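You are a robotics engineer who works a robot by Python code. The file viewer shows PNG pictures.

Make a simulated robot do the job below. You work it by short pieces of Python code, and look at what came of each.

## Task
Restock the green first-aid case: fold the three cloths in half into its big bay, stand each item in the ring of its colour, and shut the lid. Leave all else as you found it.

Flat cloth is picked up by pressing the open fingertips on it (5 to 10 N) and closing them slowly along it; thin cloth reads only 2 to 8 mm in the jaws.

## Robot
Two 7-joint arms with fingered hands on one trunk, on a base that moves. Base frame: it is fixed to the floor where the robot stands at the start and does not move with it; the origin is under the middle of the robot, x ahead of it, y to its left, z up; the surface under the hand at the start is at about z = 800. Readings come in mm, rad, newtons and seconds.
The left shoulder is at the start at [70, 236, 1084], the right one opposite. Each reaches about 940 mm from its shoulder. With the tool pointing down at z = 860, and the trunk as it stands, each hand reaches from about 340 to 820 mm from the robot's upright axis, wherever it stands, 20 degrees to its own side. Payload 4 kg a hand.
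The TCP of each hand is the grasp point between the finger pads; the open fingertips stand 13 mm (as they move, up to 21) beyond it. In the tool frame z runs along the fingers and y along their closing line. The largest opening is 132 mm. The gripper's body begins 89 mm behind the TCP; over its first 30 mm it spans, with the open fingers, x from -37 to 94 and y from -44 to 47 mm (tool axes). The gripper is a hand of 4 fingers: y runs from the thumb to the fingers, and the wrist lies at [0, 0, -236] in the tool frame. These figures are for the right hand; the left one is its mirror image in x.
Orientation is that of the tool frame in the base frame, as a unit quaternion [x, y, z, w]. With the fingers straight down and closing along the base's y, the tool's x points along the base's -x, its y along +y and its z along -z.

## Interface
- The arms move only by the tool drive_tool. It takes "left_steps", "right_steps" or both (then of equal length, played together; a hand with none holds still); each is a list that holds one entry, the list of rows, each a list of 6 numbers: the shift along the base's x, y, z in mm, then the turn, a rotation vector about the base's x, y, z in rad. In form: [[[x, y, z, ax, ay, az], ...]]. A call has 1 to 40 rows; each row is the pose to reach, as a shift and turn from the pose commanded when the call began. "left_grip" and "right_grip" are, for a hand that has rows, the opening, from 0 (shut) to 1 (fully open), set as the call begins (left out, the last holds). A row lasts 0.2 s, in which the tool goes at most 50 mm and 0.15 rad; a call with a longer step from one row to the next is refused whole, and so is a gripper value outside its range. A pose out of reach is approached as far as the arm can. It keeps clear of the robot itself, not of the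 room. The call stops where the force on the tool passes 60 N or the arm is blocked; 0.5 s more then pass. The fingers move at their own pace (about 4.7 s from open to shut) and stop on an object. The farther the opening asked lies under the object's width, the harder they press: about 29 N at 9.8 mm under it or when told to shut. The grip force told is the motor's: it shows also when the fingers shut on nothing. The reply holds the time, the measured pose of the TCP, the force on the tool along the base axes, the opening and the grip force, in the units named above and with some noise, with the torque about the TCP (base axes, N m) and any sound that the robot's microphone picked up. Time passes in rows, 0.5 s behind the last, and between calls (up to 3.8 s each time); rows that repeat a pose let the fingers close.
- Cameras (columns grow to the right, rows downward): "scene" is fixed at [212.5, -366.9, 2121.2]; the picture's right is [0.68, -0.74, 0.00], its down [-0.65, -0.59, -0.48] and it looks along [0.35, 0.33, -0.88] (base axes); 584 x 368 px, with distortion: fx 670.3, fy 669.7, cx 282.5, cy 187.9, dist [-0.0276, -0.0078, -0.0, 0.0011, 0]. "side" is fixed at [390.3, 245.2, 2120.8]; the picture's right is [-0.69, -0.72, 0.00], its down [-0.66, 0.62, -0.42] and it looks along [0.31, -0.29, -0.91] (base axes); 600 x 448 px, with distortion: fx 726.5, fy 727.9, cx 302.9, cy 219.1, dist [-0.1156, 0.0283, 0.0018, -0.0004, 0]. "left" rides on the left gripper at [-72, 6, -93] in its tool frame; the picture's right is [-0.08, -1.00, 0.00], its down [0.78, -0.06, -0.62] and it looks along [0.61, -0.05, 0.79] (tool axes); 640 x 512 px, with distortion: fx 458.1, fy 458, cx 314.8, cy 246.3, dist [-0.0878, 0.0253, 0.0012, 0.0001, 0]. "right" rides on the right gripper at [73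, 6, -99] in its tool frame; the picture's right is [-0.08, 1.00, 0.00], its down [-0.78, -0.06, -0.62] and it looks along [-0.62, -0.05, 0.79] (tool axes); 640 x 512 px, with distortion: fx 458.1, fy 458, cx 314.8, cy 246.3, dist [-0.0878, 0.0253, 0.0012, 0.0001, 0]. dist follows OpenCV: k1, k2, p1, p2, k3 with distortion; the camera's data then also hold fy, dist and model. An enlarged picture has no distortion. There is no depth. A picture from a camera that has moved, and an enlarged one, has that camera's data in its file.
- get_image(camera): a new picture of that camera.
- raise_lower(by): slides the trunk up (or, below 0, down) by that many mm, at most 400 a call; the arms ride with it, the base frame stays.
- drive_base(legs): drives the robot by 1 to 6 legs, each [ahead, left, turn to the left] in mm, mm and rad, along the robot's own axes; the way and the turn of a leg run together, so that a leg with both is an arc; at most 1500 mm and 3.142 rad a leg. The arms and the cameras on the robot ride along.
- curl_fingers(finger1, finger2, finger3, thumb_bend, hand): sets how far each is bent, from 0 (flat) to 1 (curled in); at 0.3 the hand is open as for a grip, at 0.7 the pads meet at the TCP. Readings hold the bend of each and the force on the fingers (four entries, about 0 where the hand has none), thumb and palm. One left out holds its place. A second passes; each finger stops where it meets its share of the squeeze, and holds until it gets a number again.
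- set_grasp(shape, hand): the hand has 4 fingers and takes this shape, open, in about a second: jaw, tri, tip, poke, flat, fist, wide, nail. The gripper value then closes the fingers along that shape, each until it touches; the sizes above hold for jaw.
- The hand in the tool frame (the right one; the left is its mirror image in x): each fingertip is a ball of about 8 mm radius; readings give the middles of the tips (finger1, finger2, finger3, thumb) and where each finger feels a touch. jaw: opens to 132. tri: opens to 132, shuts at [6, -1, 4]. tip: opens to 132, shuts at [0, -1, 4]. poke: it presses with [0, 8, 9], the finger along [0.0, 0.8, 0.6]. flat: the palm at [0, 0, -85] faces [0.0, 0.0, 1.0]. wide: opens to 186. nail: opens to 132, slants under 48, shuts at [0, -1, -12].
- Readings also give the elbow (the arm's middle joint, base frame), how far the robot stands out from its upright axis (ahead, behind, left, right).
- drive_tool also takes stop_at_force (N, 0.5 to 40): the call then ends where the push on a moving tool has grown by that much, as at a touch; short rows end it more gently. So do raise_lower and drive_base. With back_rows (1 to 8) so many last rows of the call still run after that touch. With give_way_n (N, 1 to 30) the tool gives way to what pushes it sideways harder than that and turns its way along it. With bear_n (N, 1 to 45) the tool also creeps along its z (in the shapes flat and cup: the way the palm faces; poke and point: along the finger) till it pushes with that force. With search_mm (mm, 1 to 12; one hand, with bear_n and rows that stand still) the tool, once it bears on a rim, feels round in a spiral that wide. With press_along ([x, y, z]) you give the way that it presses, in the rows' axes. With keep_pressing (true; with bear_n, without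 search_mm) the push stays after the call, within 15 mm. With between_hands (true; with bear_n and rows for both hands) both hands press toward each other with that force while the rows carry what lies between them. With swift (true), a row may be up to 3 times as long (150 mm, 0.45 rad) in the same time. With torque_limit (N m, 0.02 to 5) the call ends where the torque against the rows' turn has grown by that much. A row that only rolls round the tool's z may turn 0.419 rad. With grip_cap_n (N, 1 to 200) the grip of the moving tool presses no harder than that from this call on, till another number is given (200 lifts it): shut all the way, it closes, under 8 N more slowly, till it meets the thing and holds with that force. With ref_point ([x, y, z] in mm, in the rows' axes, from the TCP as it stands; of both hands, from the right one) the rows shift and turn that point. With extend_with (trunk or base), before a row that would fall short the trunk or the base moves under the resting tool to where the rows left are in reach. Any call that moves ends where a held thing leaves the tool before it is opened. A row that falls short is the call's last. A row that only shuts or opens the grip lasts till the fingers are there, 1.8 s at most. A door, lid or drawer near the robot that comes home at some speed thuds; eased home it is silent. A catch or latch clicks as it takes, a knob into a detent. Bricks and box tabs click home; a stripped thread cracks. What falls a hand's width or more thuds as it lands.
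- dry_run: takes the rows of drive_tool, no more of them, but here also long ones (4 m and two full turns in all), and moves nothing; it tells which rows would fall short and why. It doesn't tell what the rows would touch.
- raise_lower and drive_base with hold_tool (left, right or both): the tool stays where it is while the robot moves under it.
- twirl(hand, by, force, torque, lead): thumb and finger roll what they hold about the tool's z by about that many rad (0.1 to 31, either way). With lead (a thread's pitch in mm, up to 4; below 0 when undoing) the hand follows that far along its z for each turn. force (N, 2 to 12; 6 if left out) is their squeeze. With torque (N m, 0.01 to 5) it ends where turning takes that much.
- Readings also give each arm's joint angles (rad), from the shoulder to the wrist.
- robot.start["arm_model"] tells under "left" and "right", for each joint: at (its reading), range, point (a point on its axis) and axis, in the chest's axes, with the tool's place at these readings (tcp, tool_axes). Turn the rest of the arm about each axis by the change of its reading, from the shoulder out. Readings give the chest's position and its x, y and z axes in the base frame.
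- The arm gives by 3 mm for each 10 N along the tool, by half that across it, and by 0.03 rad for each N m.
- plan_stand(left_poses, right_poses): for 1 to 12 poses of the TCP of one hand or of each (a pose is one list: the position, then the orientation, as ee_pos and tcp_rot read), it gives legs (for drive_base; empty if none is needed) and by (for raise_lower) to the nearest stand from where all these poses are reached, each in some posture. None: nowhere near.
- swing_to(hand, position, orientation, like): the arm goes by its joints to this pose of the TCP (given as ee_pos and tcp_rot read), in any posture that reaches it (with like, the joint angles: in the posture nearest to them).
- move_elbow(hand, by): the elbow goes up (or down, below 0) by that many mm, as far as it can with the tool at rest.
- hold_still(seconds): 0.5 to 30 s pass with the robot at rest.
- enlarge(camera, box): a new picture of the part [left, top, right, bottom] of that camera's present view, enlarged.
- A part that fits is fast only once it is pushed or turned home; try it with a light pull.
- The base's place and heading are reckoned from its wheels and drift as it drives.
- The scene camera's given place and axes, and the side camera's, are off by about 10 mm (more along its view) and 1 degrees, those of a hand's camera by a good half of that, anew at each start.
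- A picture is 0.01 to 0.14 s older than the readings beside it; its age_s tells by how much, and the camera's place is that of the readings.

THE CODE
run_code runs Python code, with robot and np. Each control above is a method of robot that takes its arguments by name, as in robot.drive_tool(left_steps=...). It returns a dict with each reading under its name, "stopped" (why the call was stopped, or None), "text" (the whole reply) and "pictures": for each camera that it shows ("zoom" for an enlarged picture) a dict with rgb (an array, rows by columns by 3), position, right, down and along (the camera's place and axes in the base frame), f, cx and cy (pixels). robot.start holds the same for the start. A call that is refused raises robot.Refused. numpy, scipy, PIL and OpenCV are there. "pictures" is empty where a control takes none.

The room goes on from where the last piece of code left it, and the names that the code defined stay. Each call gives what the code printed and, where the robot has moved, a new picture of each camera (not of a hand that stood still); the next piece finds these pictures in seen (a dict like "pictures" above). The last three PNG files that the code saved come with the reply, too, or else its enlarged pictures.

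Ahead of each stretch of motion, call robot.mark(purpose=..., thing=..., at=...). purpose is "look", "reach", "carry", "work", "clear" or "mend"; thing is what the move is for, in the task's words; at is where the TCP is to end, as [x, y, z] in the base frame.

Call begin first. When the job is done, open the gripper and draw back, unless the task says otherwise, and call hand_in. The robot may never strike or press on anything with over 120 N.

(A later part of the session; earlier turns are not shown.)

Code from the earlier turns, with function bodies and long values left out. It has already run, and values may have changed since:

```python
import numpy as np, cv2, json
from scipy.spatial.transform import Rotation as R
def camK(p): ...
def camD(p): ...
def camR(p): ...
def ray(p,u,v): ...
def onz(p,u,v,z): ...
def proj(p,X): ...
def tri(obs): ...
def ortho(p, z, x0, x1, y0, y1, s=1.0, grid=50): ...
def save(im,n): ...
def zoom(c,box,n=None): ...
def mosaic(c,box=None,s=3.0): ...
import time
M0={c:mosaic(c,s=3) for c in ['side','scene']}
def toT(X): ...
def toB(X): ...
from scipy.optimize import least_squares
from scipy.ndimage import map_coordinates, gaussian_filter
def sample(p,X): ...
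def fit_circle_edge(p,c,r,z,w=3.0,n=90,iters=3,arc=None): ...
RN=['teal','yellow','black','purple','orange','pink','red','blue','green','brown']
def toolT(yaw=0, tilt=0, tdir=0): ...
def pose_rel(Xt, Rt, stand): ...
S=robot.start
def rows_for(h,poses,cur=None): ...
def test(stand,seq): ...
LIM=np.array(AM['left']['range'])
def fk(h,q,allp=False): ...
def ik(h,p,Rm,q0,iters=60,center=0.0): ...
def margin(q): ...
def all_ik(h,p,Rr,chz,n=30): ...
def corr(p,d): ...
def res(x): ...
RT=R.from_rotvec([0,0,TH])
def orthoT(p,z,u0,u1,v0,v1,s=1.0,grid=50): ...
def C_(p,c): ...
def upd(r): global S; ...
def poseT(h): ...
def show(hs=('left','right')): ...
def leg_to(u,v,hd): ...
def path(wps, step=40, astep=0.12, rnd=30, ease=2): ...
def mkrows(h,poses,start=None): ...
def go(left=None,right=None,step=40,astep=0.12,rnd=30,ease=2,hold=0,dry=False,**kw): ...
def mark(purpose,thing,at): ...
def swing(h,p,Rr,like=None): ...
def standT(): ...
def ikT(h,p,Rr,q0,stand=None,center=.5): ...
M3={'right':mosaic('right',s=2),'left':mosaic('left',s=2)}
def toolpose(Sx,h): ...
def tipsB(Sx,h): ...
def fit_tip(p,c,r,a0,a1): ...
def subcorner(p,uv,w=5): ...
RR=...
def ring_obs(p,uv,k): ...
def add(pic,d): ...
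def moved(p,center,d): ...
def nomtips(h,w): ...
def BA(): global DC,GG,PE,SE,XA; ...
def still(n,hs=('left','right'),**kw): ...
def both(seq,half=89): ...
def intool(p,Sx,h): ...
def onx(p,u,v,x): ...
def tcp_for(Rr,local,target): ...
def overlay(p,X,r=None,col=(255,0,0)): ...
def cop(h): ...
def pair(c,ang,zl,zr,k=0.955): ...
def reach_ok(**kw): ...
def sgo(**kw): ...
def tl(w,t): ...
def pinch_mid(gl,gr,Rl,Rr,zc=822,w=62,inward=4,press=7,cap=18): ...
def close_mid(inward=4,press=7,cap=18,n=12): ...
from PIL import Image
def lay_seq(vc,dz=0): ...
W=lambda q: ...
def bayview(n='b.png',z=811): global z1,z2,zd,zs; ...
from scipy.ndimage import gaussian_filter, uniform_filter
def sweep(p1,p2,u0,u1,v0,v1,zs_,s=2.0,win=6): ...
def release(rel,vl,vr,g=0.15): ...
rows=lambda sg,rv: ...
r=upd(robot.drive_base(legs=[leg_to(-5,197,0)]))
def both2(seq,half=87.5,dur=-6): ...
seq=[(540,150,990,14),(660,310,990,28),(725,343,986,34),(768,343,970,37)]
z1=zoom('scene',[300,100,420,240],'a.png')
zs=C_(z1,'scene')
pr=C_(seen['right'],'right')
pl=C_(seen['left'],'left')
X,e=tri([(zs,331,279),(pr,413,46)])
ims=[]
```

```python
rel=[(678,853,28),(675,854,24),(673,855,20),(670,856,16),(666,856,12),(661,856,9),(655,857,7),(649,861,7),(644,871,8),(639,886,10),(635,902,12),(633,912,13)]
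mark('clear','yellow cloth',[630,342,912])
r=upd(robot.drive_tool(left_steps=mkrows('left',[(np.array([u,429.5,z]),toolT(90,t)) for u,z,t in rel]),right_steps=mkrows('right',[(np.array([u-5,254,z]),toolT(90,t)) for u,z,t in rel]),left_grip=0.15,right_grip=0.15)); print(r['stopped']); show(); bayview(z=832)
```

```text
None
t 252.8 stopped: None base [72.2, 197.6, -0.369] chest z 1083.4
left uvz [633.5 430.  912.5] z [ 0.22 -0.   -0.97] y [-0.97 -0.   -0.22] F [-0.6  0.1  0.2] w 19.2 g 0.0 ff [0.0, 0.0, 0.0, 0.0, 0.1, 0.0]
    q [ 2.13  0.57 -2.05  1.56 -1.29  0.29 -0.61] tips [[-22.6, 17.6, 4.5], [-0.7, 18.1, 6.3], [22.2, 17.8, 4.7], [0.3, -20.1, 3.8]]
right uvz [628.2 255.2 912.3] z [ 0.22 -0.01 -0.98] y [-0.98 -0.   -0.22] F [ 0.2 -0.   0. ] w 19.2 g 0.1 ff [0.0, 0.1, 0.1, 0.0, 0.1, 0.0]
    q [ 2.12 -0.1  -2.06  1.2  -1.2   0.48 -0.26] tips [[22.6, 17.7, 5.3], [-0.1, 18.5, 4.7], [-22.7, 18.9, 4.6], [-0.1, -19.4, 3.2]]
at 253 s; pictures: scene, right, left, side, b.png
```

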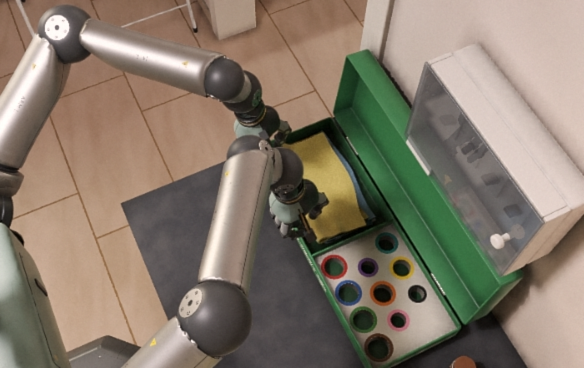

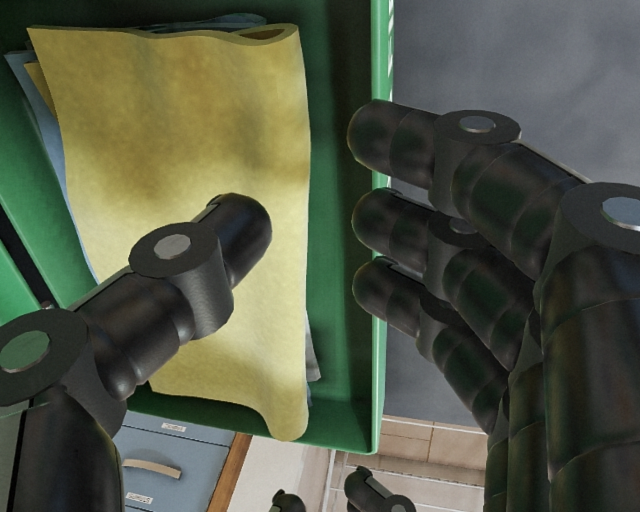

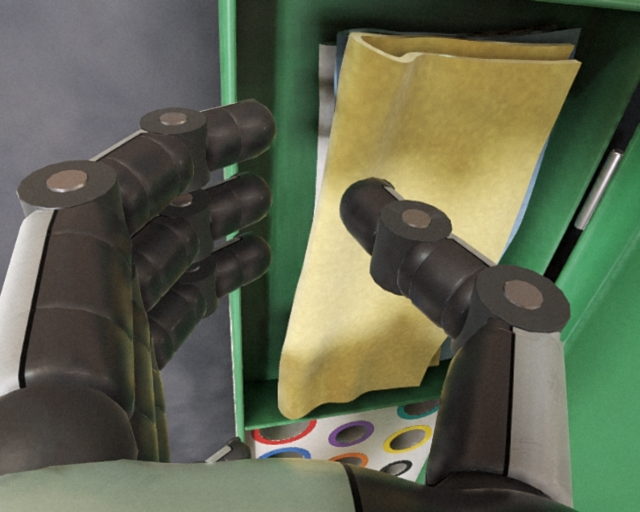

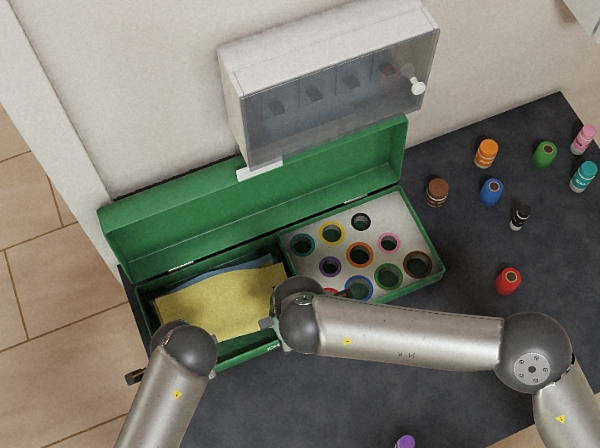

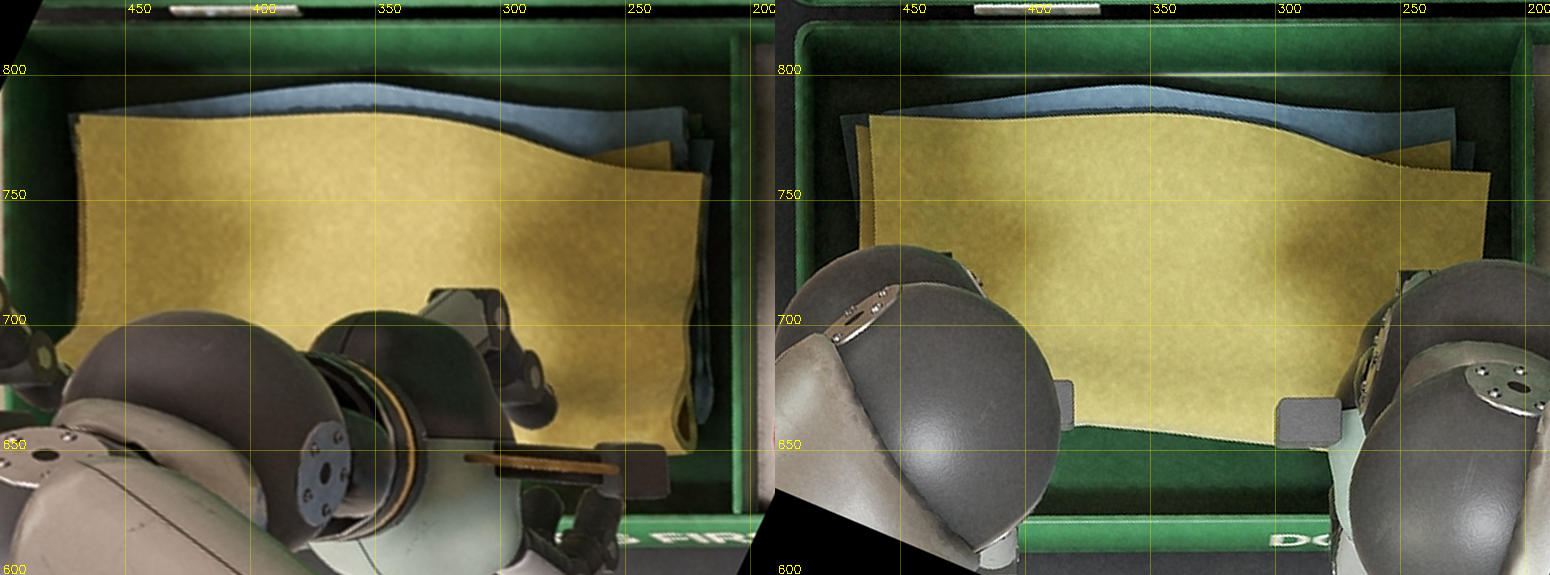

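```python
MS=C_(mosaic('side',[410,100,600,310],6),'side'); print(MS['rgb'].shape); save(MS['rgb'],'a.png')
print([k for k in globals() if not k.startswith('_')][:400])
```

```text
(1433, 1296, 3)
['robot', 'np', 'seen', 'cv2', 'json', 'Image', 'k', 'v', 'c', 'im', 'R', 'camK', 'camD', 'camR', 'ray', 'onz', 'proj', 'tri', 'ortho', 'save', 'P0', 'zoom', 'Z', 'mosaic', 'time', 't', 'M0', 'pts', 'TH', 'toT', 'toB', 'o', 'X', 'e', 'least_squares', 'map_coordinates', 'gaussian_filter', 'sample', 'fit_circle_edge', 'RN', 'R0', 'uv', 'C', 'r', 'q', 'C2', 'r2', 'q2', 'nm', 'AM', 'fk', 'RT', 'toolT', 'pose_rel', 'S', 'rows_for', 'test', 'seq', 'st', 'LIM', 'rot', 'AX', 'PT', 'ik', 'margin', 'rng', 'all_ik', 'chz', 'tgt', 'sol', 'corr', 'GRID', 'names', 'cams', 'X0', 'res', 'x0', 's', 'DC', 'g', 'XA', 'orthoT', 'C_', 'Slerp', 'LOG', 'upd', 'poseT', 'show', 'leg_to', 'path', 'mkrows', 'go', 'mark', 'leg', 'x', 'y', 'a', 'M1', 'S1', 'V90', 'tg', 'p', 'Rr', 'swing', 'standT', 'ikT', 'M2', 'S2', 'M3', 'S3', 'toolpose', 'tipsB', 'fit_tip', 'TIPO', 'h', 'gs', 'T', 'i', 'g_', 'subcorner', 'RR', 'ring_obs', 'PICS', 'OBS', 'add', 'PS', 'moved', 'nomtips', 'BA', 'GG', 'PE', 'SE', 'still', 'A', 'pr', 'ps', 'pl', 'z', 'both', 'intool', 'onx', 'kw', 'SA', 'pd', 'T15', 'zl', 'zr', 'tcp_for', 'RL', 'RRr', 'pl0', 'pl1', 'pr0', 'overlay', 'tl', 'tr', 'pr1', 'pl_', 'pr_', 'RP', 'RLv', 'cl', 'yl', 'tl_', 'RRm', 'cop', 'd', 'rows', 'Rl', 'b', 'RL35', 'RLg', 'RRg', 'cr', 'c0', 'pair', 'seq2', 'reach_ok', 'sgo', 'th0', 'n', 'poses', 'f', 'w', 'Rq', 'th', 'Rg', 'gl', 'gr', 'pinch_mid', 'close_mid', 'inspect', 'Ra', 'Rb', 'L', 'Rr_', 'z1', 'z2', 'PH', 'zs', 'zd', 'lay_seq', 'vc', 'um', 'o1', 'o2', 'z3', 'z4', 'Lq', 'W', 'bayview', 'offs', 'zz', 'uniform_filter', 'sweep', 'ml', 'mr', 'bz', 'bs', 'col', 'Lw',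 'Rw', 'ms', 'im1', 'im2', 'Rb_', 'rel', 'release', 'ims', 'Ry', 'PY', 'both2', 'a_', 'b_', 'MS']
at 253 s; pictures: a.png
```

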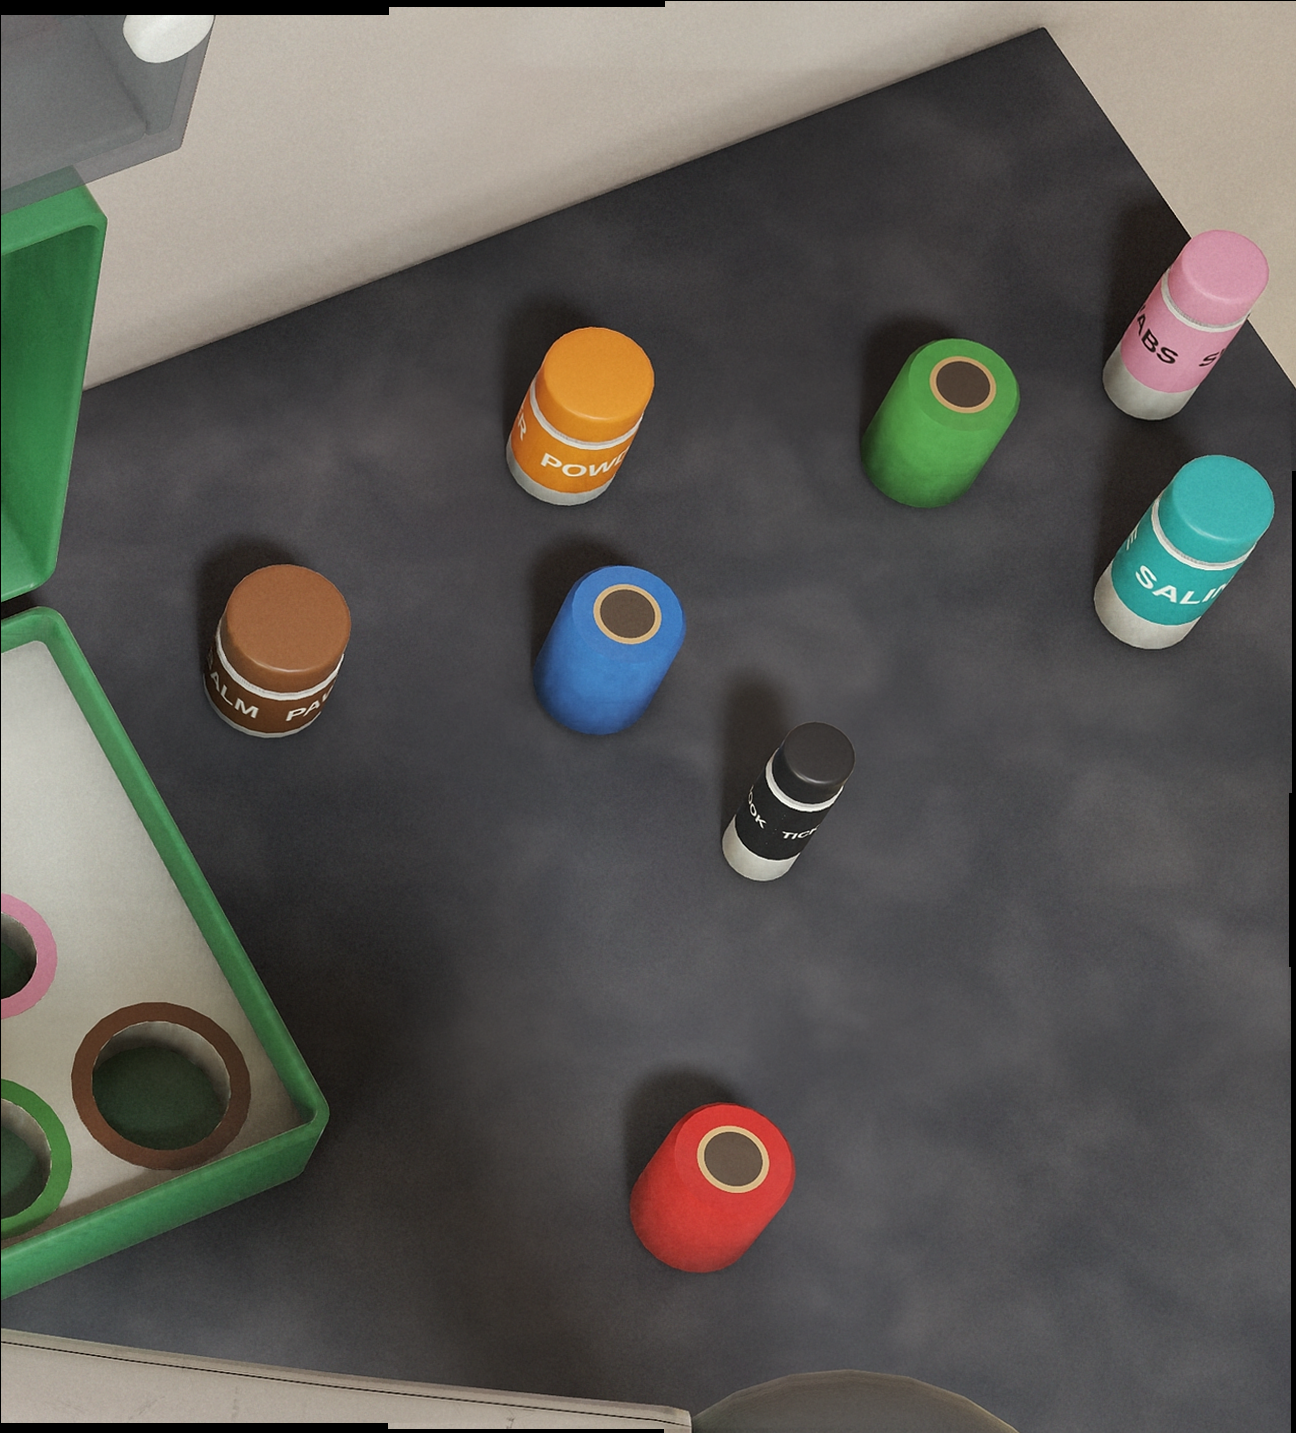

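```python
from scipy.spatial import ConvexHull
ZT=802.6
def cyl_pts(b,ax,r,h,n=72,bev=1.0):
    ax=np.array(ax,float)/np.linalg.norm(ax); e1=np.cross(ax,[0.3,1,0.1]); e1/=np.linalg.norm(e1); e2=np.cross(ax,e1)
    th=np.linspace(0,2*np.pi,n,endpoint=False); c=np.outer(np.cos(th),e1)+np.outer(np.sin(th),e2)
    return np.vstack([b+c*(r-bev),b+ax*bev+c*r,b+ax*(h-bev)+c*r,b+ax*h+c*(r-bev)])
def sil(p,b,ax,r,h):
    q=proj(p,RT.apply(cyl_pts(np.array(b,float),ax,r,h))); return q[ConvexHull(q).vertices]
def resample(poly,n):
    P=np.vstack([poly,poly[:1]]); s=np.r_[0,np.cumsum(np.linalg.norm(np.diff(P,axis=0),axis=1))]
    t=np.linspace(0,s[-1],n,endpoint=False); Q=np.stack([np.interp(t,s,P[:,0]),np.interp(t,s,P[:,1])],1)
    T_=np.roll(Q,-1,0)-np.roll(Q,1,0); N=np.stack([T_[:,1],-T_[:,0]],1); N/=np.linalg.norm(N,axis=1)[:,None]
    if ((Q-Q.mean(0))*N).sum()<0: N=-N
    return Q,N
def edges(p,poly,w,n=140,sig=1.2):
    Q,N=resample(poly,n); t=np.arange(-w,w+.01,0.5); X=Q[:,None]+t[None,:,None]*N[:,None]
    im=p['rgb'].astype(np.float32); H,W_=im.shape[:2]
    Sm=np.stack([map_coordinates(im[...,k],[X[...,1],X[...,0]],order=1,mode='nearest') for k in range(3)],-1)
    Sm=np.sqrt(Sm+4); Sm=gaussian_filter(Sm,(0.7,sig*2,0)); G=np.linalg.norm(np.gradient(Sm,axis=1),axis=2)
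    k=(G*np.exp(-0.5*(t/w)**2)).argmax(1); ok=(k>1)&(k<len(t)-2)&(Q[:,0]>3)&(Q[:,0]<W_-3)&(Q[:,1]>3)&(Q[:,1]<H-3)&(G.max(1)>0.03)
    return X[np.arange(n),k][ok]
def hulldist(poly,E):
    A_=poly; B_=np.roll(poly,-1,0); T_=B_-A_; N=np.stack([T_[:,1],-T_[:,0]],1); N/=np.linalg.norm(N,axis=1)[:,None]+1e-9
    if ((A_-poly.mean(0))*N).sum()<0: N=-N
    return ((E[:,None]-A_[None])*N[None]).sum(2).max(1)
def fit_cyl(ps,x0,model,wmm=(4,2.5,1.5,1.0),prior=None,mask=None):
    x=np.array(x0,float)
    for w in wmm:
        Es=[];ks=[]
        for p in ps:
            b,ax,r,h=model(x); k=p['f']/abs((toB(b)-p['position'])@np.array(p['along'])); ks.append(k)
            E=edges(p,sil(p,b,ax,r,h),max(w*k,2.5))
            if mask is not None: E=E[mask(p,E)]
            Es.append(E)
        def res(x):
            o=[hulldist(sil(p,*model(x)),E)/k for p,E,k in zip(ps,Es,ks)]
            if prior is not None: o.append(prior(x))
            return np.concatenate(o)
        s=least_squares(res,x,loss='cauchy',f_scale=0.3,diff_step=None,x_scale=1.0); x=s.x
    return x,float((np.abs(s.fun)<0.4).mean()),len(s.fun)
stand_m=lambda x:(np.array([x[0],x[1],ZT]),[0,0,1],x[2],x[3])
def draw(p,im,b,ax,r,h,col=(0,255,0)):
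    cv2.polylines(im,[np.round(sil(p,b,ax,r,h)*8).astype(np.int32)],True,col,1,cv2.LINE_AA,3)
picks=dict(brown=((288,617),(270,682),19),orange=((598,373),(562,455),17),green=((963,385),(920,455),18),pink=((1225,267),(1147,378),13),teal=((1223,497),(1146,600),15),blue=((628,613),(594,681),18),black=((818,754),(760,846),10),red=((733,1159),(694,1215),18))
IT={}; im=MS['rgb'].copy()
for n,(tp,bt,r) in picks.items():
    b=toT(onz(MS,*bt,ZT)); hs=np.arange(35,90,.5); h=hs[np.argmin([np.linalg.norm(proj(MS,toB(b+[0,0,k]))[0]-tp) for k in hs])]
    x,q,m=fit_cyl([MS],[b[0],b[1],r,h],stand_m); IT[n]=x; draw(MS,im,*stand_m(x)); print(n,x.round(1),round(q,2),m)
save(im,'a.png')
```

```text
brown [ 781.8 -128.6   20.7   44.3] 0.97 140
orange [ 818.6 -261.2   19.    56.5] 0.93 140
green [ 770.7 -374.7   19.9   48.1] 1.0 140
pink [ 765.9 -463.    15.1   76.5] 0.89 140
teal [ 691.2 -415.7   17.1   74.5] 0.94 140
blue [ 738.3 -228.9   19.9   47.3] 1.0 140
black [ 662.5 -249.2   11.7   73.1] 0.9 140
red [ 559.1 -166.1   20.    47.2] 1.0 140
at 253 s; pictures: a.png
```

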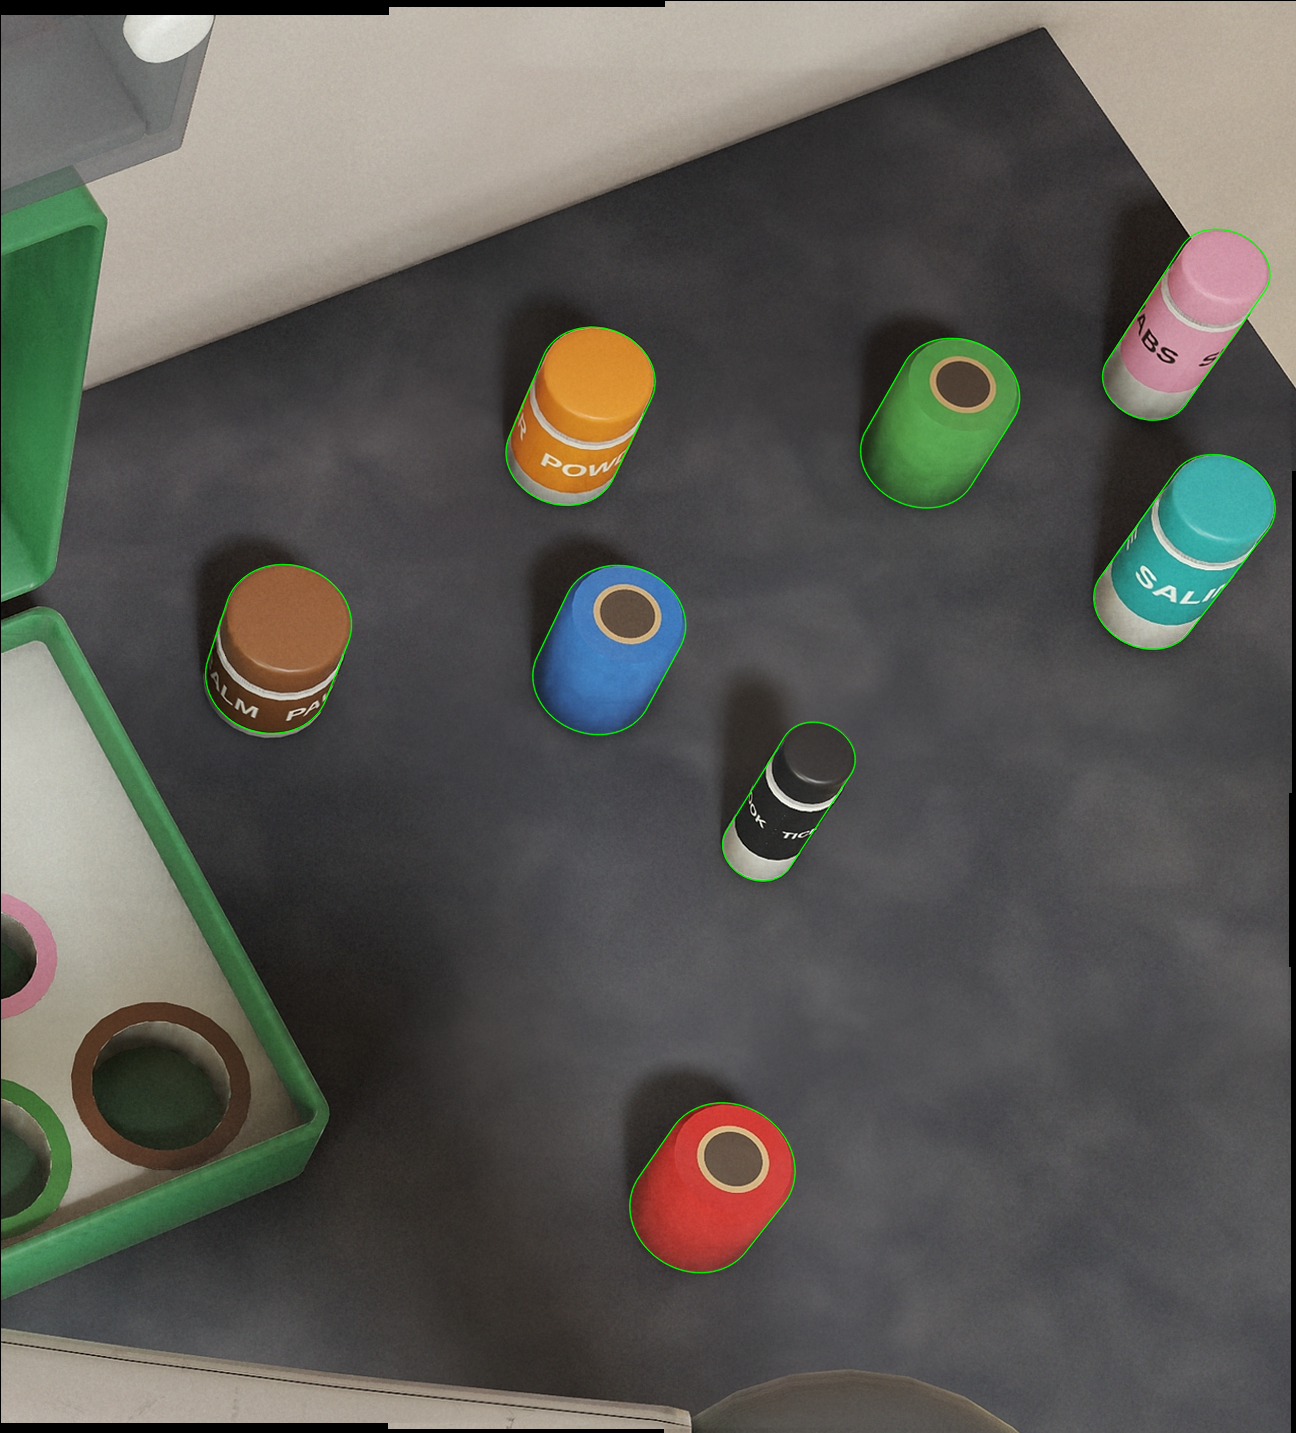

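```python
print(RN,RR); 
MR=C_(mosaic('side',[285,195,445,320],6),'side')
RC=dict(teal=(779.8,164.7,18),yellow=(780.1,102.7,19),black=(780.4,40.6,13),purple=(717.8,133.4,15),orange=(718.1,71.4,20),pink=(718.5,9.3,16),red=(655.6,164.1,21),blue=(655.9,102.1,21),green=(656.2,40,21),brown=(656.5,-22,22))
for n,(u,v,r) in RC.items():
    c,ri,q=fit_circle_edge(MR,toB([u,v,0]),r,828.7,w=2); c2,ro,q2=fit_circle_edge(MR,toB([u,v,0]),r+6,828.7,w=2)
    print(n,toT(c).round(1),round(ri,2),round(q,2),'|',toT(c2).round(1),round(ro,2),round(q2,2))
save(MR['rgb'],'a.png')
mp=C_(mosaic('scene',[185,305,230,355],6),'scene'); save(mp['rgb'],'b.png')
```

```text
['teal', 'yellow', 'black', 'purple', 'orange', 'pink', 'red', 'blue', 'green', 'brown'] {'teal': 24.5, 'yellow': 25.5, 'black': 19.4, 'purple': 21.5, 'orange': 26.5, 'pink': 22.5, 'red': 27.5, 'blue': 27.5, 'green': 27.5, 'brown': 28.5}
teal [779.5 164.7 828.7] 17.91 0.99 | [779.5 164.6 828.7] 24.46 1.0
yellow [779.8 102.7 828.7] 18.86 1.0 | [779.8 102.6 828.7] 25.46 1.0
black [780.1  40.6 828.7] 13.11 0.67 | [780.2  40.6 828.7] 19.43 1.0
purple [717.6 133.3 828.7] 14.83 0.96 | [717.7 133.3 828.7] 21.43 1.0
orange [718.   71.3 828.7] 19.84 0.98 | [718.   71.3 828.7] 26.41 1.0
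pink [718.2   9.4 828.7] 15.8 0.96 | [718.2   9.3 828.7] 22.52 1.0
red [655.4 164.7 828.7] 21.49 0.53 | [655.5 165.  828.7] 28.07 0.59
blue [655.8 102.  828.7] 20.88 0.82 | [655.9 101.9 828.7] 27.31 0.71
green [656.1  40.  828.7] 20.89 1.0 | [656.1  40.  828.7] 27.39 0.84
brown [656.5 -22.  828.7] 21.9 0.96 | [656.4 -21.9 828.7] 28.4 0.84
at 253 s; pictures: a.png, b.png
```

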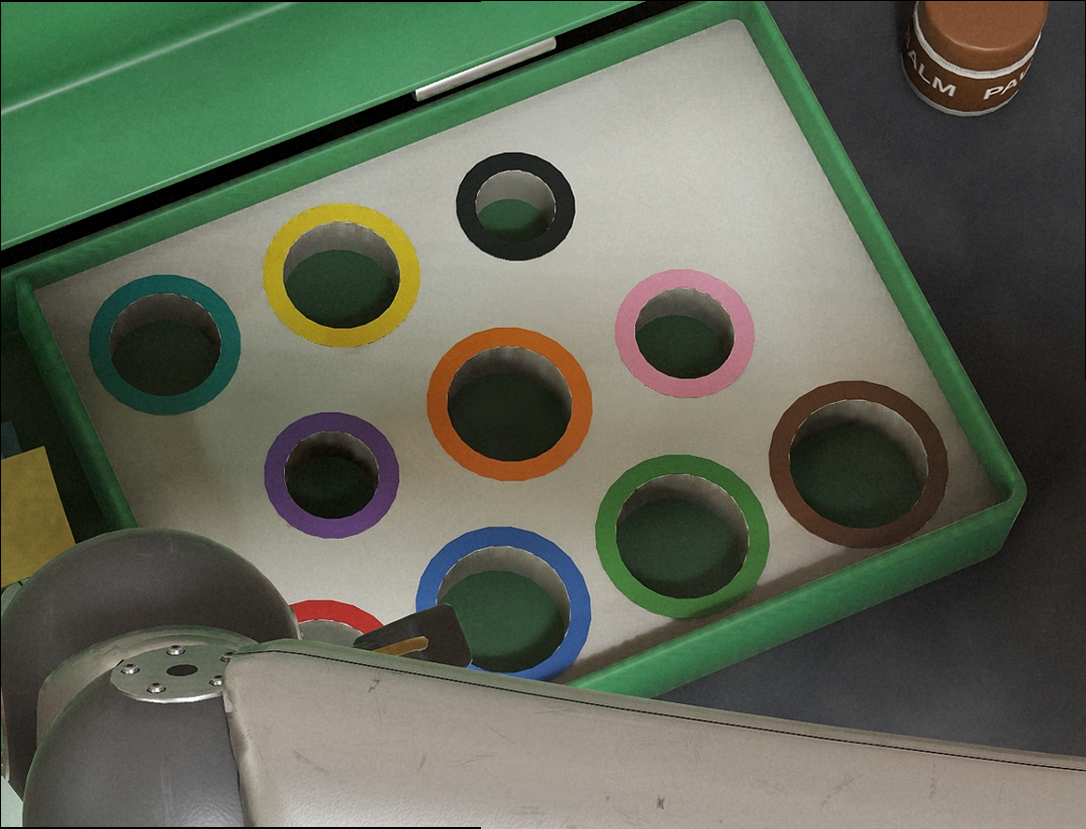

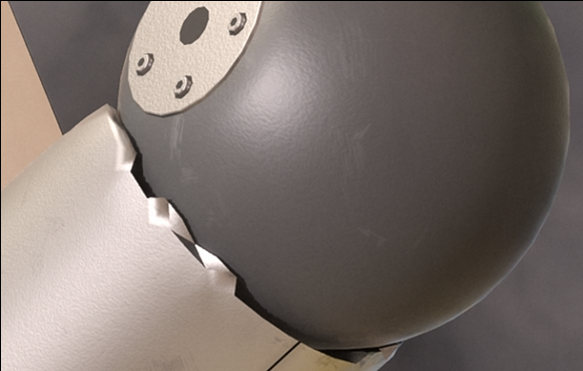

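```python
IT['brown']=np.array([781.2,-128.2,20.9,46.0]); IT['yellow']=np.array([617,-451,18,70.]); IT['purple']=np.array([364,147,14,63.])
def ori(yaw,tilt): return toolT(yaw,tilt,yaw)
q0=np.array(S['right_joint angles']); print(q0, LIM['right'] if isinstance(LIM,dict) else LIM)
for st_ in [(0,60,21),(0,40,28)]:
    print(st_)
    for n,p,yaw,t in [('black',(662,-249,870),0,15),('yellow',(617,-451,865),-10,15),('teal',(691,-416,870),-10,15),('pink',(766,-463,872),-10,15),('orange',(819,-261,855),0,15),('green',(771,-375,848),0,0),('brown',(781,-128,845),30,0),('red',(559,-166,848),20,0),('purple',(364,147,860),45,15),
        ('Rblack',(780,41,930),30,15),('Rteal',(780,165,875),30,15),('Rteal',(780,165,960),30,15),('Rpink',(718,9,875),30,15),('Rbrown',(656,-22,858),30,0),('Rred',(656,164,858),30,0)]:
        o=ikT('right',np.array(p,float),ori(yaw,t),q0,st_); print(' ',n,[np.round(a,2) for a in o] if isinstance(o,tuple) else o)
```

```text
[ 2.12 -0.1  -2.06  1.2  -1.2   0.48 -0.26] [[-1.15  2.97]
 [-0.4   2.57]
 [-2.57  2.57]
 [ 0.03  2.51]
 [-1.47  1.47]
 [-2.01  2.01]
 [-3.    3.  ]]
(0, 60, 21)
Traceback (most recent call last):
  File "code111", line 8, in <module>
    o=ikT('right',np.array(p,float),ori(yaw,t),q0,st_); print(' ',n,[np.round(a,2) for a in o] if isinstance(o,tuple) else o)
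  File "code13", line 10, in ikT
    pp,RR=pose_rel(p,Rr,stand or standT()); return ik(h,pp-[3,0,S['chest position'][2]],RR.as_matrix(),q0,center=center)
                                                   ~~^^^^^^^^^^^^^^^^^^^^^^^^^^^^^^^^^^^^^^^^^^^^^^^^^^^^^^^^^^^^^^^^^^^
  File "code9", line 18, in ik
    t,Rt,P,A=fk(h,q,True)
             ~~^^^^^^^^^^
  File "code9", line 12, in fk
    Ri=rot(a,q[i]-m['at'][i]); t=Rm@(p-Ri@p)+t; Rm=Rm@Ri
TypeError: 'numpy.ndarray' object is not callable
at 253 s; pictures: none, as the robot has not moved
```

```python
def rot(a,t): return R.from_rotvec(np.array(a,float)/np.linalg.norm(a)*t).as_matrix()
for st_ in [(0,60,21),(0,40,28)]:
    print(st_)
    for n,p,yaw,t in [('black',(662,-249,870),0,15),('yellow',(617,-451,865),-10,15),('teal',(691,-416,870),-10,15),('pink',(766,-463,872),-10,15),('orange',(819,-261,855),0,15),('green',(771,-375,848),0,0),('brown',(781,-128,845),30,0),('red',(559,-166,848),20,0),('purple',(364,147,860),45,15),
        ('Rblack',(780,41,930),30,15),('Rteal',(780,165,875),30,15),('Rteal',(780,165,960),30,15),('Rpink',(718,9,875),30,15),('Rbrown',(656,-22,858),30,0),('Rred',(656,164,858),30,0)]:
        o=ikT('right',np.array(p,float),ori(yaw,t),q0,st_); print(' ',n,[np.round(a,2) for a in o] if isinstance(o,tuple) else o)
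```

```text
(0, 60, 21)
  black [array([ 2.38,  1.32, -2.26,  1.75, -1.44,  0.02,  0.74]), np.float64(0.0)]
  yellow [array([ 1.02,  1.72, -0.85,  1.52, -1.47, -0.02,  0.37]), np.float64(0.06)]
  teal [array([ 2.4 ,  1.41, -2.27,  1.28, -1.47, -0.02,  0.37]), np.float64(0.02)]
  pink [array([ 2.03,  1.07, -2.25,  0.59, -1.33,  0.33,  0.07]), np.float64(0.0)]
  orange [array([ 1.97,  0.89, -2.19,  0.89, -1.24,  0.29,  0.39]), np.float64(0.0)]
  green [array([ 1.97,  0.69, -2.57,  0.48, -1.2 ,  1.17,  0.16]), np.float64(0.74)]
  brown [array([ 1.91,  0.5 , -2.43,  0.71, -1.35,  0.71, -0.  ]), np.float64(0.0)]
  red [array([ 2.41,  1.17, -2.38,  1.99, -1.44,  0.27,  0.72]), np.float64(0.0)]
  purple [array([ 2.29,  0.36, -1.96,  2.45, -1.  ,  0.09,  1.64]), np.float64(0.0)]
  Rblack [array([ 2.1 ,  0.48, -2.22,  1.08, -1.18,  0.49,  0.47]), np.float64(0.0)]
  Rteal [array([ 1.91,  0.17, -2.2 ,  0.8 , -1.13,  0.51,  0.56]), np.float64(0.0)]
  Rteal [array([ 2.03,  0.08, -2.35,  0.67, -1.18,  0.75,  0.52]), np.float64(0.0)]
  Rpink [array([ 2.1 ,  0.72, -2.16,  1.51, -1.15,  0.26,  0.63]), np.float64(0.0)]
  Rbrown [array([ 2.16,  0.65, -2.3 ,  1.54, -1.25,  0.47,  0.63]), np.float64(0.0)]
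  Rred [array([ 2.04,  0.17, -2.28,  1.17, -1.18,  0.66,  0.81]), np.float64(0.0)]
(0, 40, 28)
  black [array([ 2.4 ,  1.53, -2.12,  1.81, -1.47, -0.08,  0.75]), np.float64(0.26)]
  yellow [array([ 0.61,  2.09, -0.9 ,  1.7 , -1.07,  0.26,  0.55]), np.float64(0.0)]
  teal [array([ 1.49,  1.63, -1.18,  1.35, -1.47, -0.16,  0.37]), np.float64(0.24)]
  pink [array([ 2.23,  1.32, -2.21,  0.76, -1.43,  0.08,  0.07]), np.float64(0.0)]
  orange [array([ 2.07,  1.1 , -2.19,  1.04, -1.29,  0.18,  0.42]), np.float64(0.0)]
  green [array([ 1.92,  0.86, -2.57,  0.4 , -1.42,  0.93, -0.03]), np.float64(0.3)]
  brown [array([ 2.01,  0.73, -2.38,  0.93, -1.36,  0.56,  0.09]), np.float64(0.0)]
  red [array([ 2.68,  1.32, -2.57,  2.07, -1.47,  0.24,  0.77]), np.float64(0.13)]
  purple [array([ 2.32,  0.41, -1.99,  2.5 , -1.02,  0.09,  1.74]), np.float64(0.0)]
  Rblack [array([ 2.16,  0.65, -2.24,  1.22, -1.22,  0.41,  0.52]), np.float64(0.0)]
  Rteal [array([ 1.95,  0.36, -2.18,  0.97, -1.14,  0.41,  0.63]), np.float64(0.0)]
  Rteal [array([ 2.09,  0.27, -2.29,  0.86, -1.21,  0.61,  0.58]), np.float64(0.0)]
  Rpink [array([ 2.16,  0.88, -2.18,  1.61, -1.2 ,  0.2 ,  0.67]), np.float64(0.0)]
  Rbrown [array([ 2.22,  0.81, -2.32,  1.63, -1.3 ,  0.42,  0.68]), np.float64(0.0)]
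  Rred [array([ 2.07,  0.33, -2.28,  1.28, -1.19,  0.6 ,  0.87]), np.float64(0.0)]
at 253 s; pictures: none, as the robot has not moved
```

```python
def ik2(h,p,Rr,q0,stand,chz):
    pp,RR_=pose_rel(np.array(p,float),Rr,stand); pp=pp-[3,0,chz]; Rm=RR_.as_matrix()
    lo=LIM[:,0].copy(); hi=LIM[:,1].copy(); lo[3]=0.35; lo[1]=-0.3
    def res(q):
        t,Rt,P,A_=fk(h,q,True)
        return np.r_[(pp-t)/3,R.from_matrix(Rm@Rt.T).as_rotvec()*100,np.exp(-(q-lo)/0.25),np.exp(-(hi-q)/0.25)]
    s=least_squares(res,np.clip(q0,lo+.01,hi-.01),bounds=(lo,hi),max_nfev=40)
    q=s.x; return q,np.abs(s.fun[:6]).max(),min((q-lo).min(),(hi-q).min())
TG=[('black',(662,-249,875),0,15),('yellow',(617,-451,870),-10,15),('teal',(691,-416,875),-10,15),('pink',(766,-463,877),-10,15),('orange',(819,-261,855),0,15),('green',(771,-375,848),0,0),('brown',(781,-128,845),30,0),('red',(559,-166,848),20,0),('purple',(364,147,860),45,15),
        ('Rblack',(780,41,940),30,15),('Rteal',(780,165,940),30,15),('Rpink',(718,9,940),30,15),('Rbrown',(656,-22,900),30,0),('Rred',(656,164,900),30,0),('yel up',(617,-451,950),-10,15),('green up',(771,-375,910),0,0)]
t0=time.time()
for st_,cz in [((0,60,21),1083),((0,60,21),1170),((0,60,15),1170),((10,60,10),1170),((0,30,18),1170),((0,30,18),1230)]:
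    o=[]
    for n,p,yaw,t in TG:
        q,e,m=ik2('right',p,ori(yaw,t),q0,st_,cz); o.append(f"{n} {m:.2f}"+('!' if e>0.2 else ''))
    print(st_,cz,' '.join(o),round(time.time()-t0))
```

```text
(0, 60, 21) 1083 black 0.05 yellow 0.42 teal 0.00 pink 0.16 orange 0.25 green 0.00! brown 0.13 red 0.05 purple 0.06 Rblack 0.29 Rteal 0.25 Rpink 0.29 Rbrown 0.20 Rred 0.25 yel up 0.00! green up 0.00! 1
(0, 60, 21) 1170 black 0.19 yellow 0.32 teal 0.17 pink 0.31 orange 0.37 green 0.00! brown 0.24 red 0.15 purple 0.10 Rblack 0.36 Rteal 0.37 Rpink 0.35 Rbrown 0.26 Rred 0.31 yel up 0.45 green up 0.00! 1
(0, 60, 15) 1170 black 0.28 yellow 0.14 teal 0.26 pink 0.26 orange 0.40 green 0.00! brown 0.05 red 0.23 purple 0.18 Rblack 0.38 Rteal 0.19 Rpink 0.39 Rbrown 0.29 Rred 0.30 yel up 0.00! green up 0.00! 2
(10, 60, 10) 1170 black 0.32 yellow 0.22 teal 0.30 pink 0.24 orange 0.34 green 0.00! brown 0.00! red 0.27 purple 0.22 Rblack 0.39 Rteal 0.05 Rpink 0.41 Rbrown 0.32 Rred 0.16 yel up 0.06 green up 0.00! 2
(0, 30, 18) 1170 black 0.25 yellow 0.22 teal 0.22 pink 0.31 orange 0.38 green 0.00! brown 0.17 red 0.23 purple 0.22 Rblack 0.37 Rteal 0.18 Rpink 0.38 Rbrown 0.29 Rred 0.30 yel up 0.00! green up 0.00! 3
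(0, 30, 18) 1230 black 0.35 yellow 0.35 teal 0.35 pink 0.42 orange 0.46 green 0.00! brown 0.15 red 0.29 purple 0.29 Rblack 0.42 Rteal 0.22 Rpink 0.42 Rbrown 0.33 Rred 0.30 yel up 0.19 green up 0.00! 3
at 253 s; pictures: none, as the robot has not moved
```

```python
zz=zoom('scene',[0,190,230,368],'a.png')
save(np.array(Image.fromarray(M0['scene']['rgb']).resize((1300,int(1300*M0['scene']['rgb'].shape[0]/M0['scene']['rgb'].shape[1])))),'b.png')
save(np.array(Image.fromarray(M3['left']['rgb']).resize((960,768))),'c.png')
for st_,cz in [((35,30,15),1170),((35,30,15),1210),((50,40,12),1190),((50,40,15),1190),((70,60,10),1190)]:
    o=[]
    for n,p,yaw,t in TG:
        q,e,m=ik2('right',p,ori(yaw,t),q0,st_,cz); o.append(f"{n} {m:.2f}"+('!' if e>0.2 else ''))
    print(st_,cz,' '.join(o))
```

```text
(35, 30, 15) 1170 black 0.25 yellow 0.22 teal 0.21 pink 0.30 orange 0.38 green 0.19 brown 0.26 red 0.24 purple 0.20 Rblack 0.39 Rteal 0.27 Rpink 0.40 Rbrown 0.32 Rred 0.28 yel up 0.00! green up 0.10
(35, 30, 15) 1210 black 0.31 yellow 0.30 teal 0.30 pink 0.37 orange 0.43 green 0.21 brown 0.30 red 0.28 purple 0.24 Rblack 0.42 Rteal 0.28 Rpink 0.42 Rbrown 0.34 Rred 0.28 yel up 0.32 green up 0.17
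(50, 40, 12) 1190 black 0.30 yellow 0.21 teal 0.27 pink 0.34 orange 0.41 green 0.23 brown 0.29 red 0.27 purple 0.20 Rblack 0.41 Rteal 0.26 Rpink 0.42 Rbrown 0.34 Rred 0.25 yel up 0.00! green up 0.15
(50, 40, 15) 1190 black 0.26 yellow 0.28 teal 0.23 pink 0.32 orange 0.40 green 0.23 brown 0.29 red 0.25 purple 0.17 Rblack 0.41 Rteal 0.36 Rpink 0.40 Rbrown 0.33 Rred 0.34 yel up 0.50 green up 0.14
(70, 60, 10) 1190 black 0.29 yellow 0.24 teal 0.27 pink 0.34 orange 0.41 green 0.24 brown 0.30 red 0.27 purple 0.14 Rblack 0.42 Rteal 0.32 Rpink 0.42 Rbrown 0.35 Rred 0.28 yel up 0.00! green up 0.15
at 253 s; pictures: a.png, b.png, c.png
```

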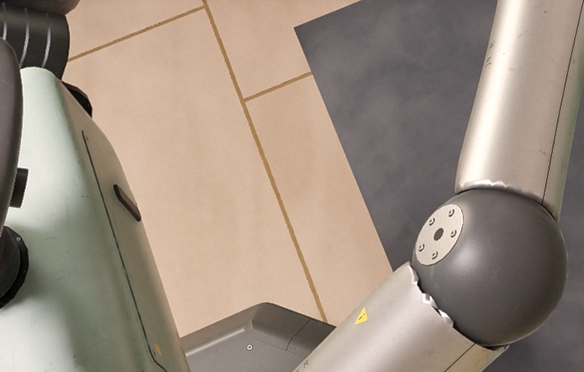

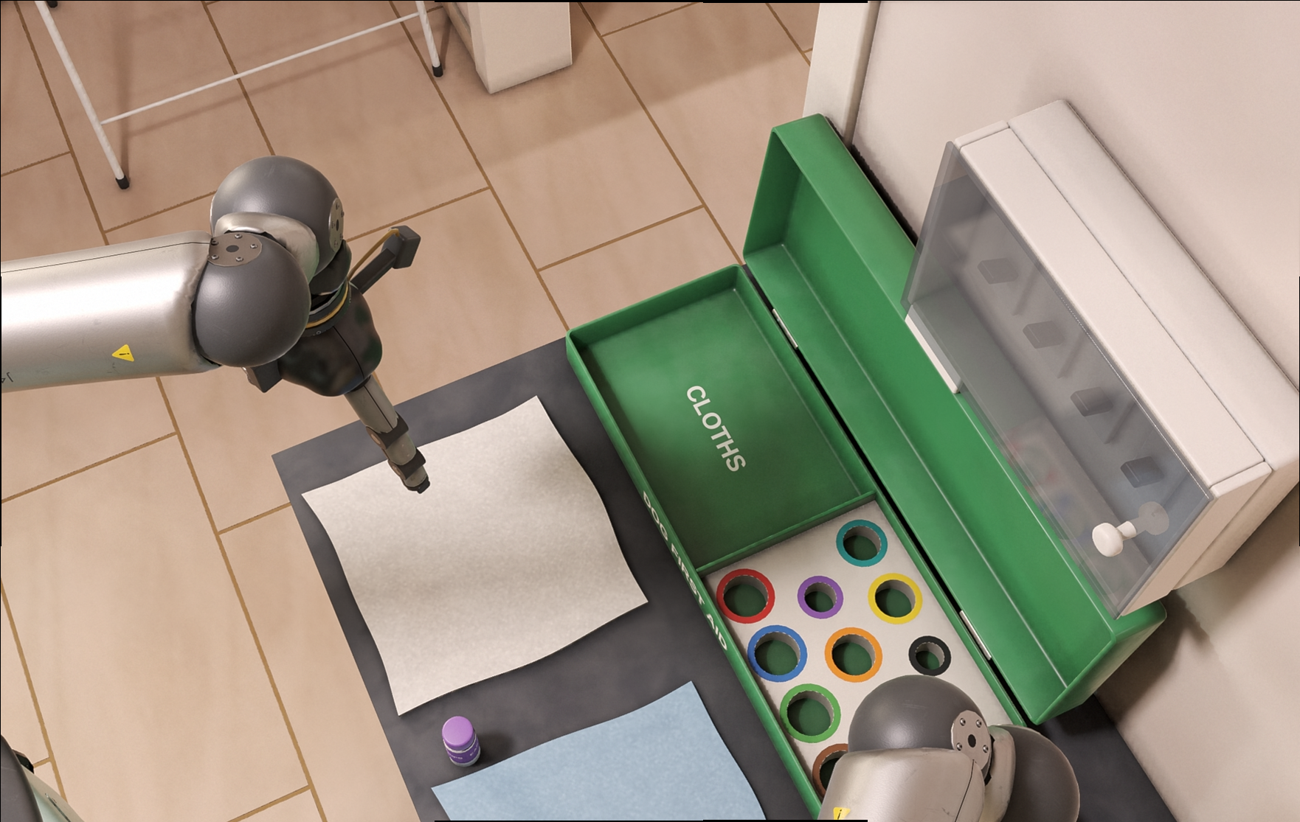

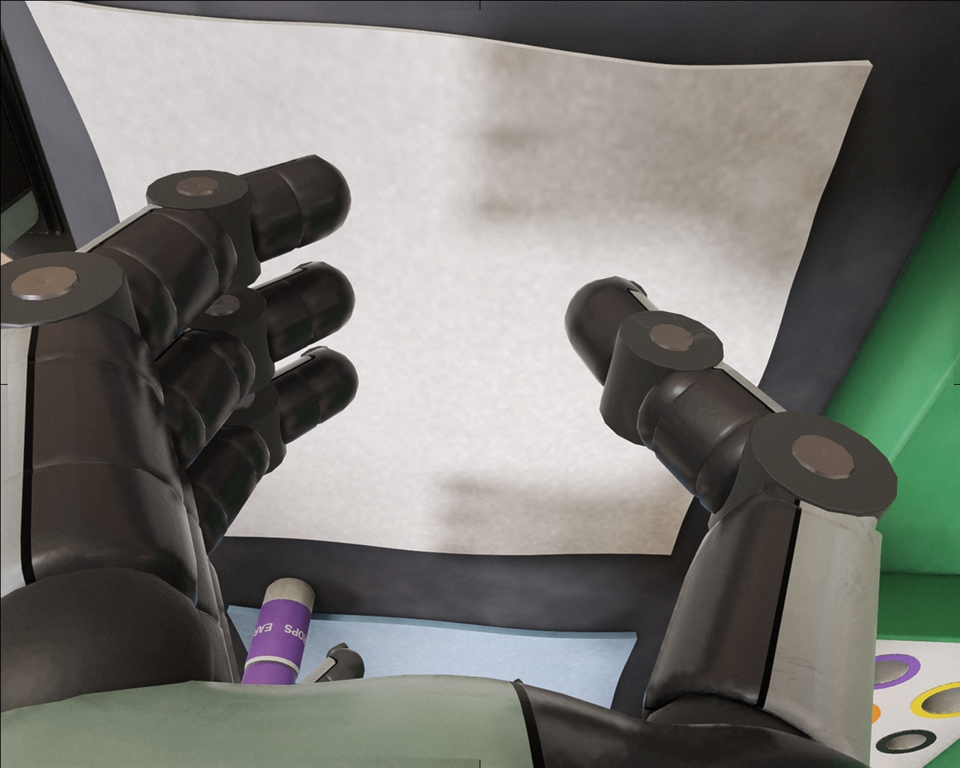

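```python
mark('reach','black bottle',[662,-249,875])
r=upd(robot.raise_lower(by=117)); print(r['stopped'])
r=upd(robot.drive_base(legs=[leg_to(42,38,15)])); print(r['stopped'],standT()); show(); print(r['text'][-600:])
```

```text
None
None (np.float64(42.429945806065156), np.float64(36.27050728752458), np.float64(14.231075838419496))
t 256.7 stopped: None base [52.7, 18.4, -0.123] chest z 1200.4
left uvz [ 603.7  406.7 1029.7] z [ 0.22  0.05 -0.97] y [-0.94 -0.25 -0.23] F [-0.7 -0.4  0. ] w 19.2 g 0.0 ff [0.0, 0.0, 0.0, 0.0, 0.1, 0.0]
    q [ 2.15  0.58 -2.06  1.57 -1.27  0.29 -0.6 ] tips [[-22.6, 17.6, 4.5], [-0.7, 18.1, 6.3], [22.2, 17.8, 4.7], [0.3, -20.1, 3.8]]
right uvz [ 643.   235.4 1028.8] z [ 0.22  0.06 -0.97] y [-0.94 -0.25 -0.22] F [0.2 0.2 0.2] w 19.2 g 0.1 ff [0.1, 0.0, 0.0, 0.0, 0.0, 0.0]
    q [ 2.12 -0.09 -2.05  1.22 -1.2   0.47 -0.26] tips [[22.6, 17.7, 5.3], [-0.1, 18.5, 4.7], [-22.7, 18.9, 4.6], [-0.1, -19.4, 3.2]]
h: 19.2
right_grasp_force: 0.1
right_shape: jaw
right_bend: [0.64, 0.64, 0.64, 0.65]
right_finger forces: [0.1, 0.0, 0.0, 0.0, 0.0, 0.0]
right_fingertips: [[22.6, 17.7, 5.3], [-0.1, 18.5, 4.7], [-22.7, 18.9, 4.6], [-0.1, -19.4, 3.2]]
right_joint angles: [2.115, -0.087, -2.053, 1.215, -1.196, 0.468, -0.258]
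right_elbow: [400.8, -206.0, 1366.0]
trunk travel left (down, up): [-680.0, 260.0]
robot x, y, heading: [52.7, 18.4, -0.123]
stands out: [690.0, 290.0, 490.0, 300.0]
chest position: [57.9, 13.5, 1200.4]
chest axes: [[0.993, -0.1178, -0.0042], [0.1178, 0.993, -0.0003], [0.0042, -0.0002, 1.0]]
at 257 s; pictures: scene, right, left, side
```

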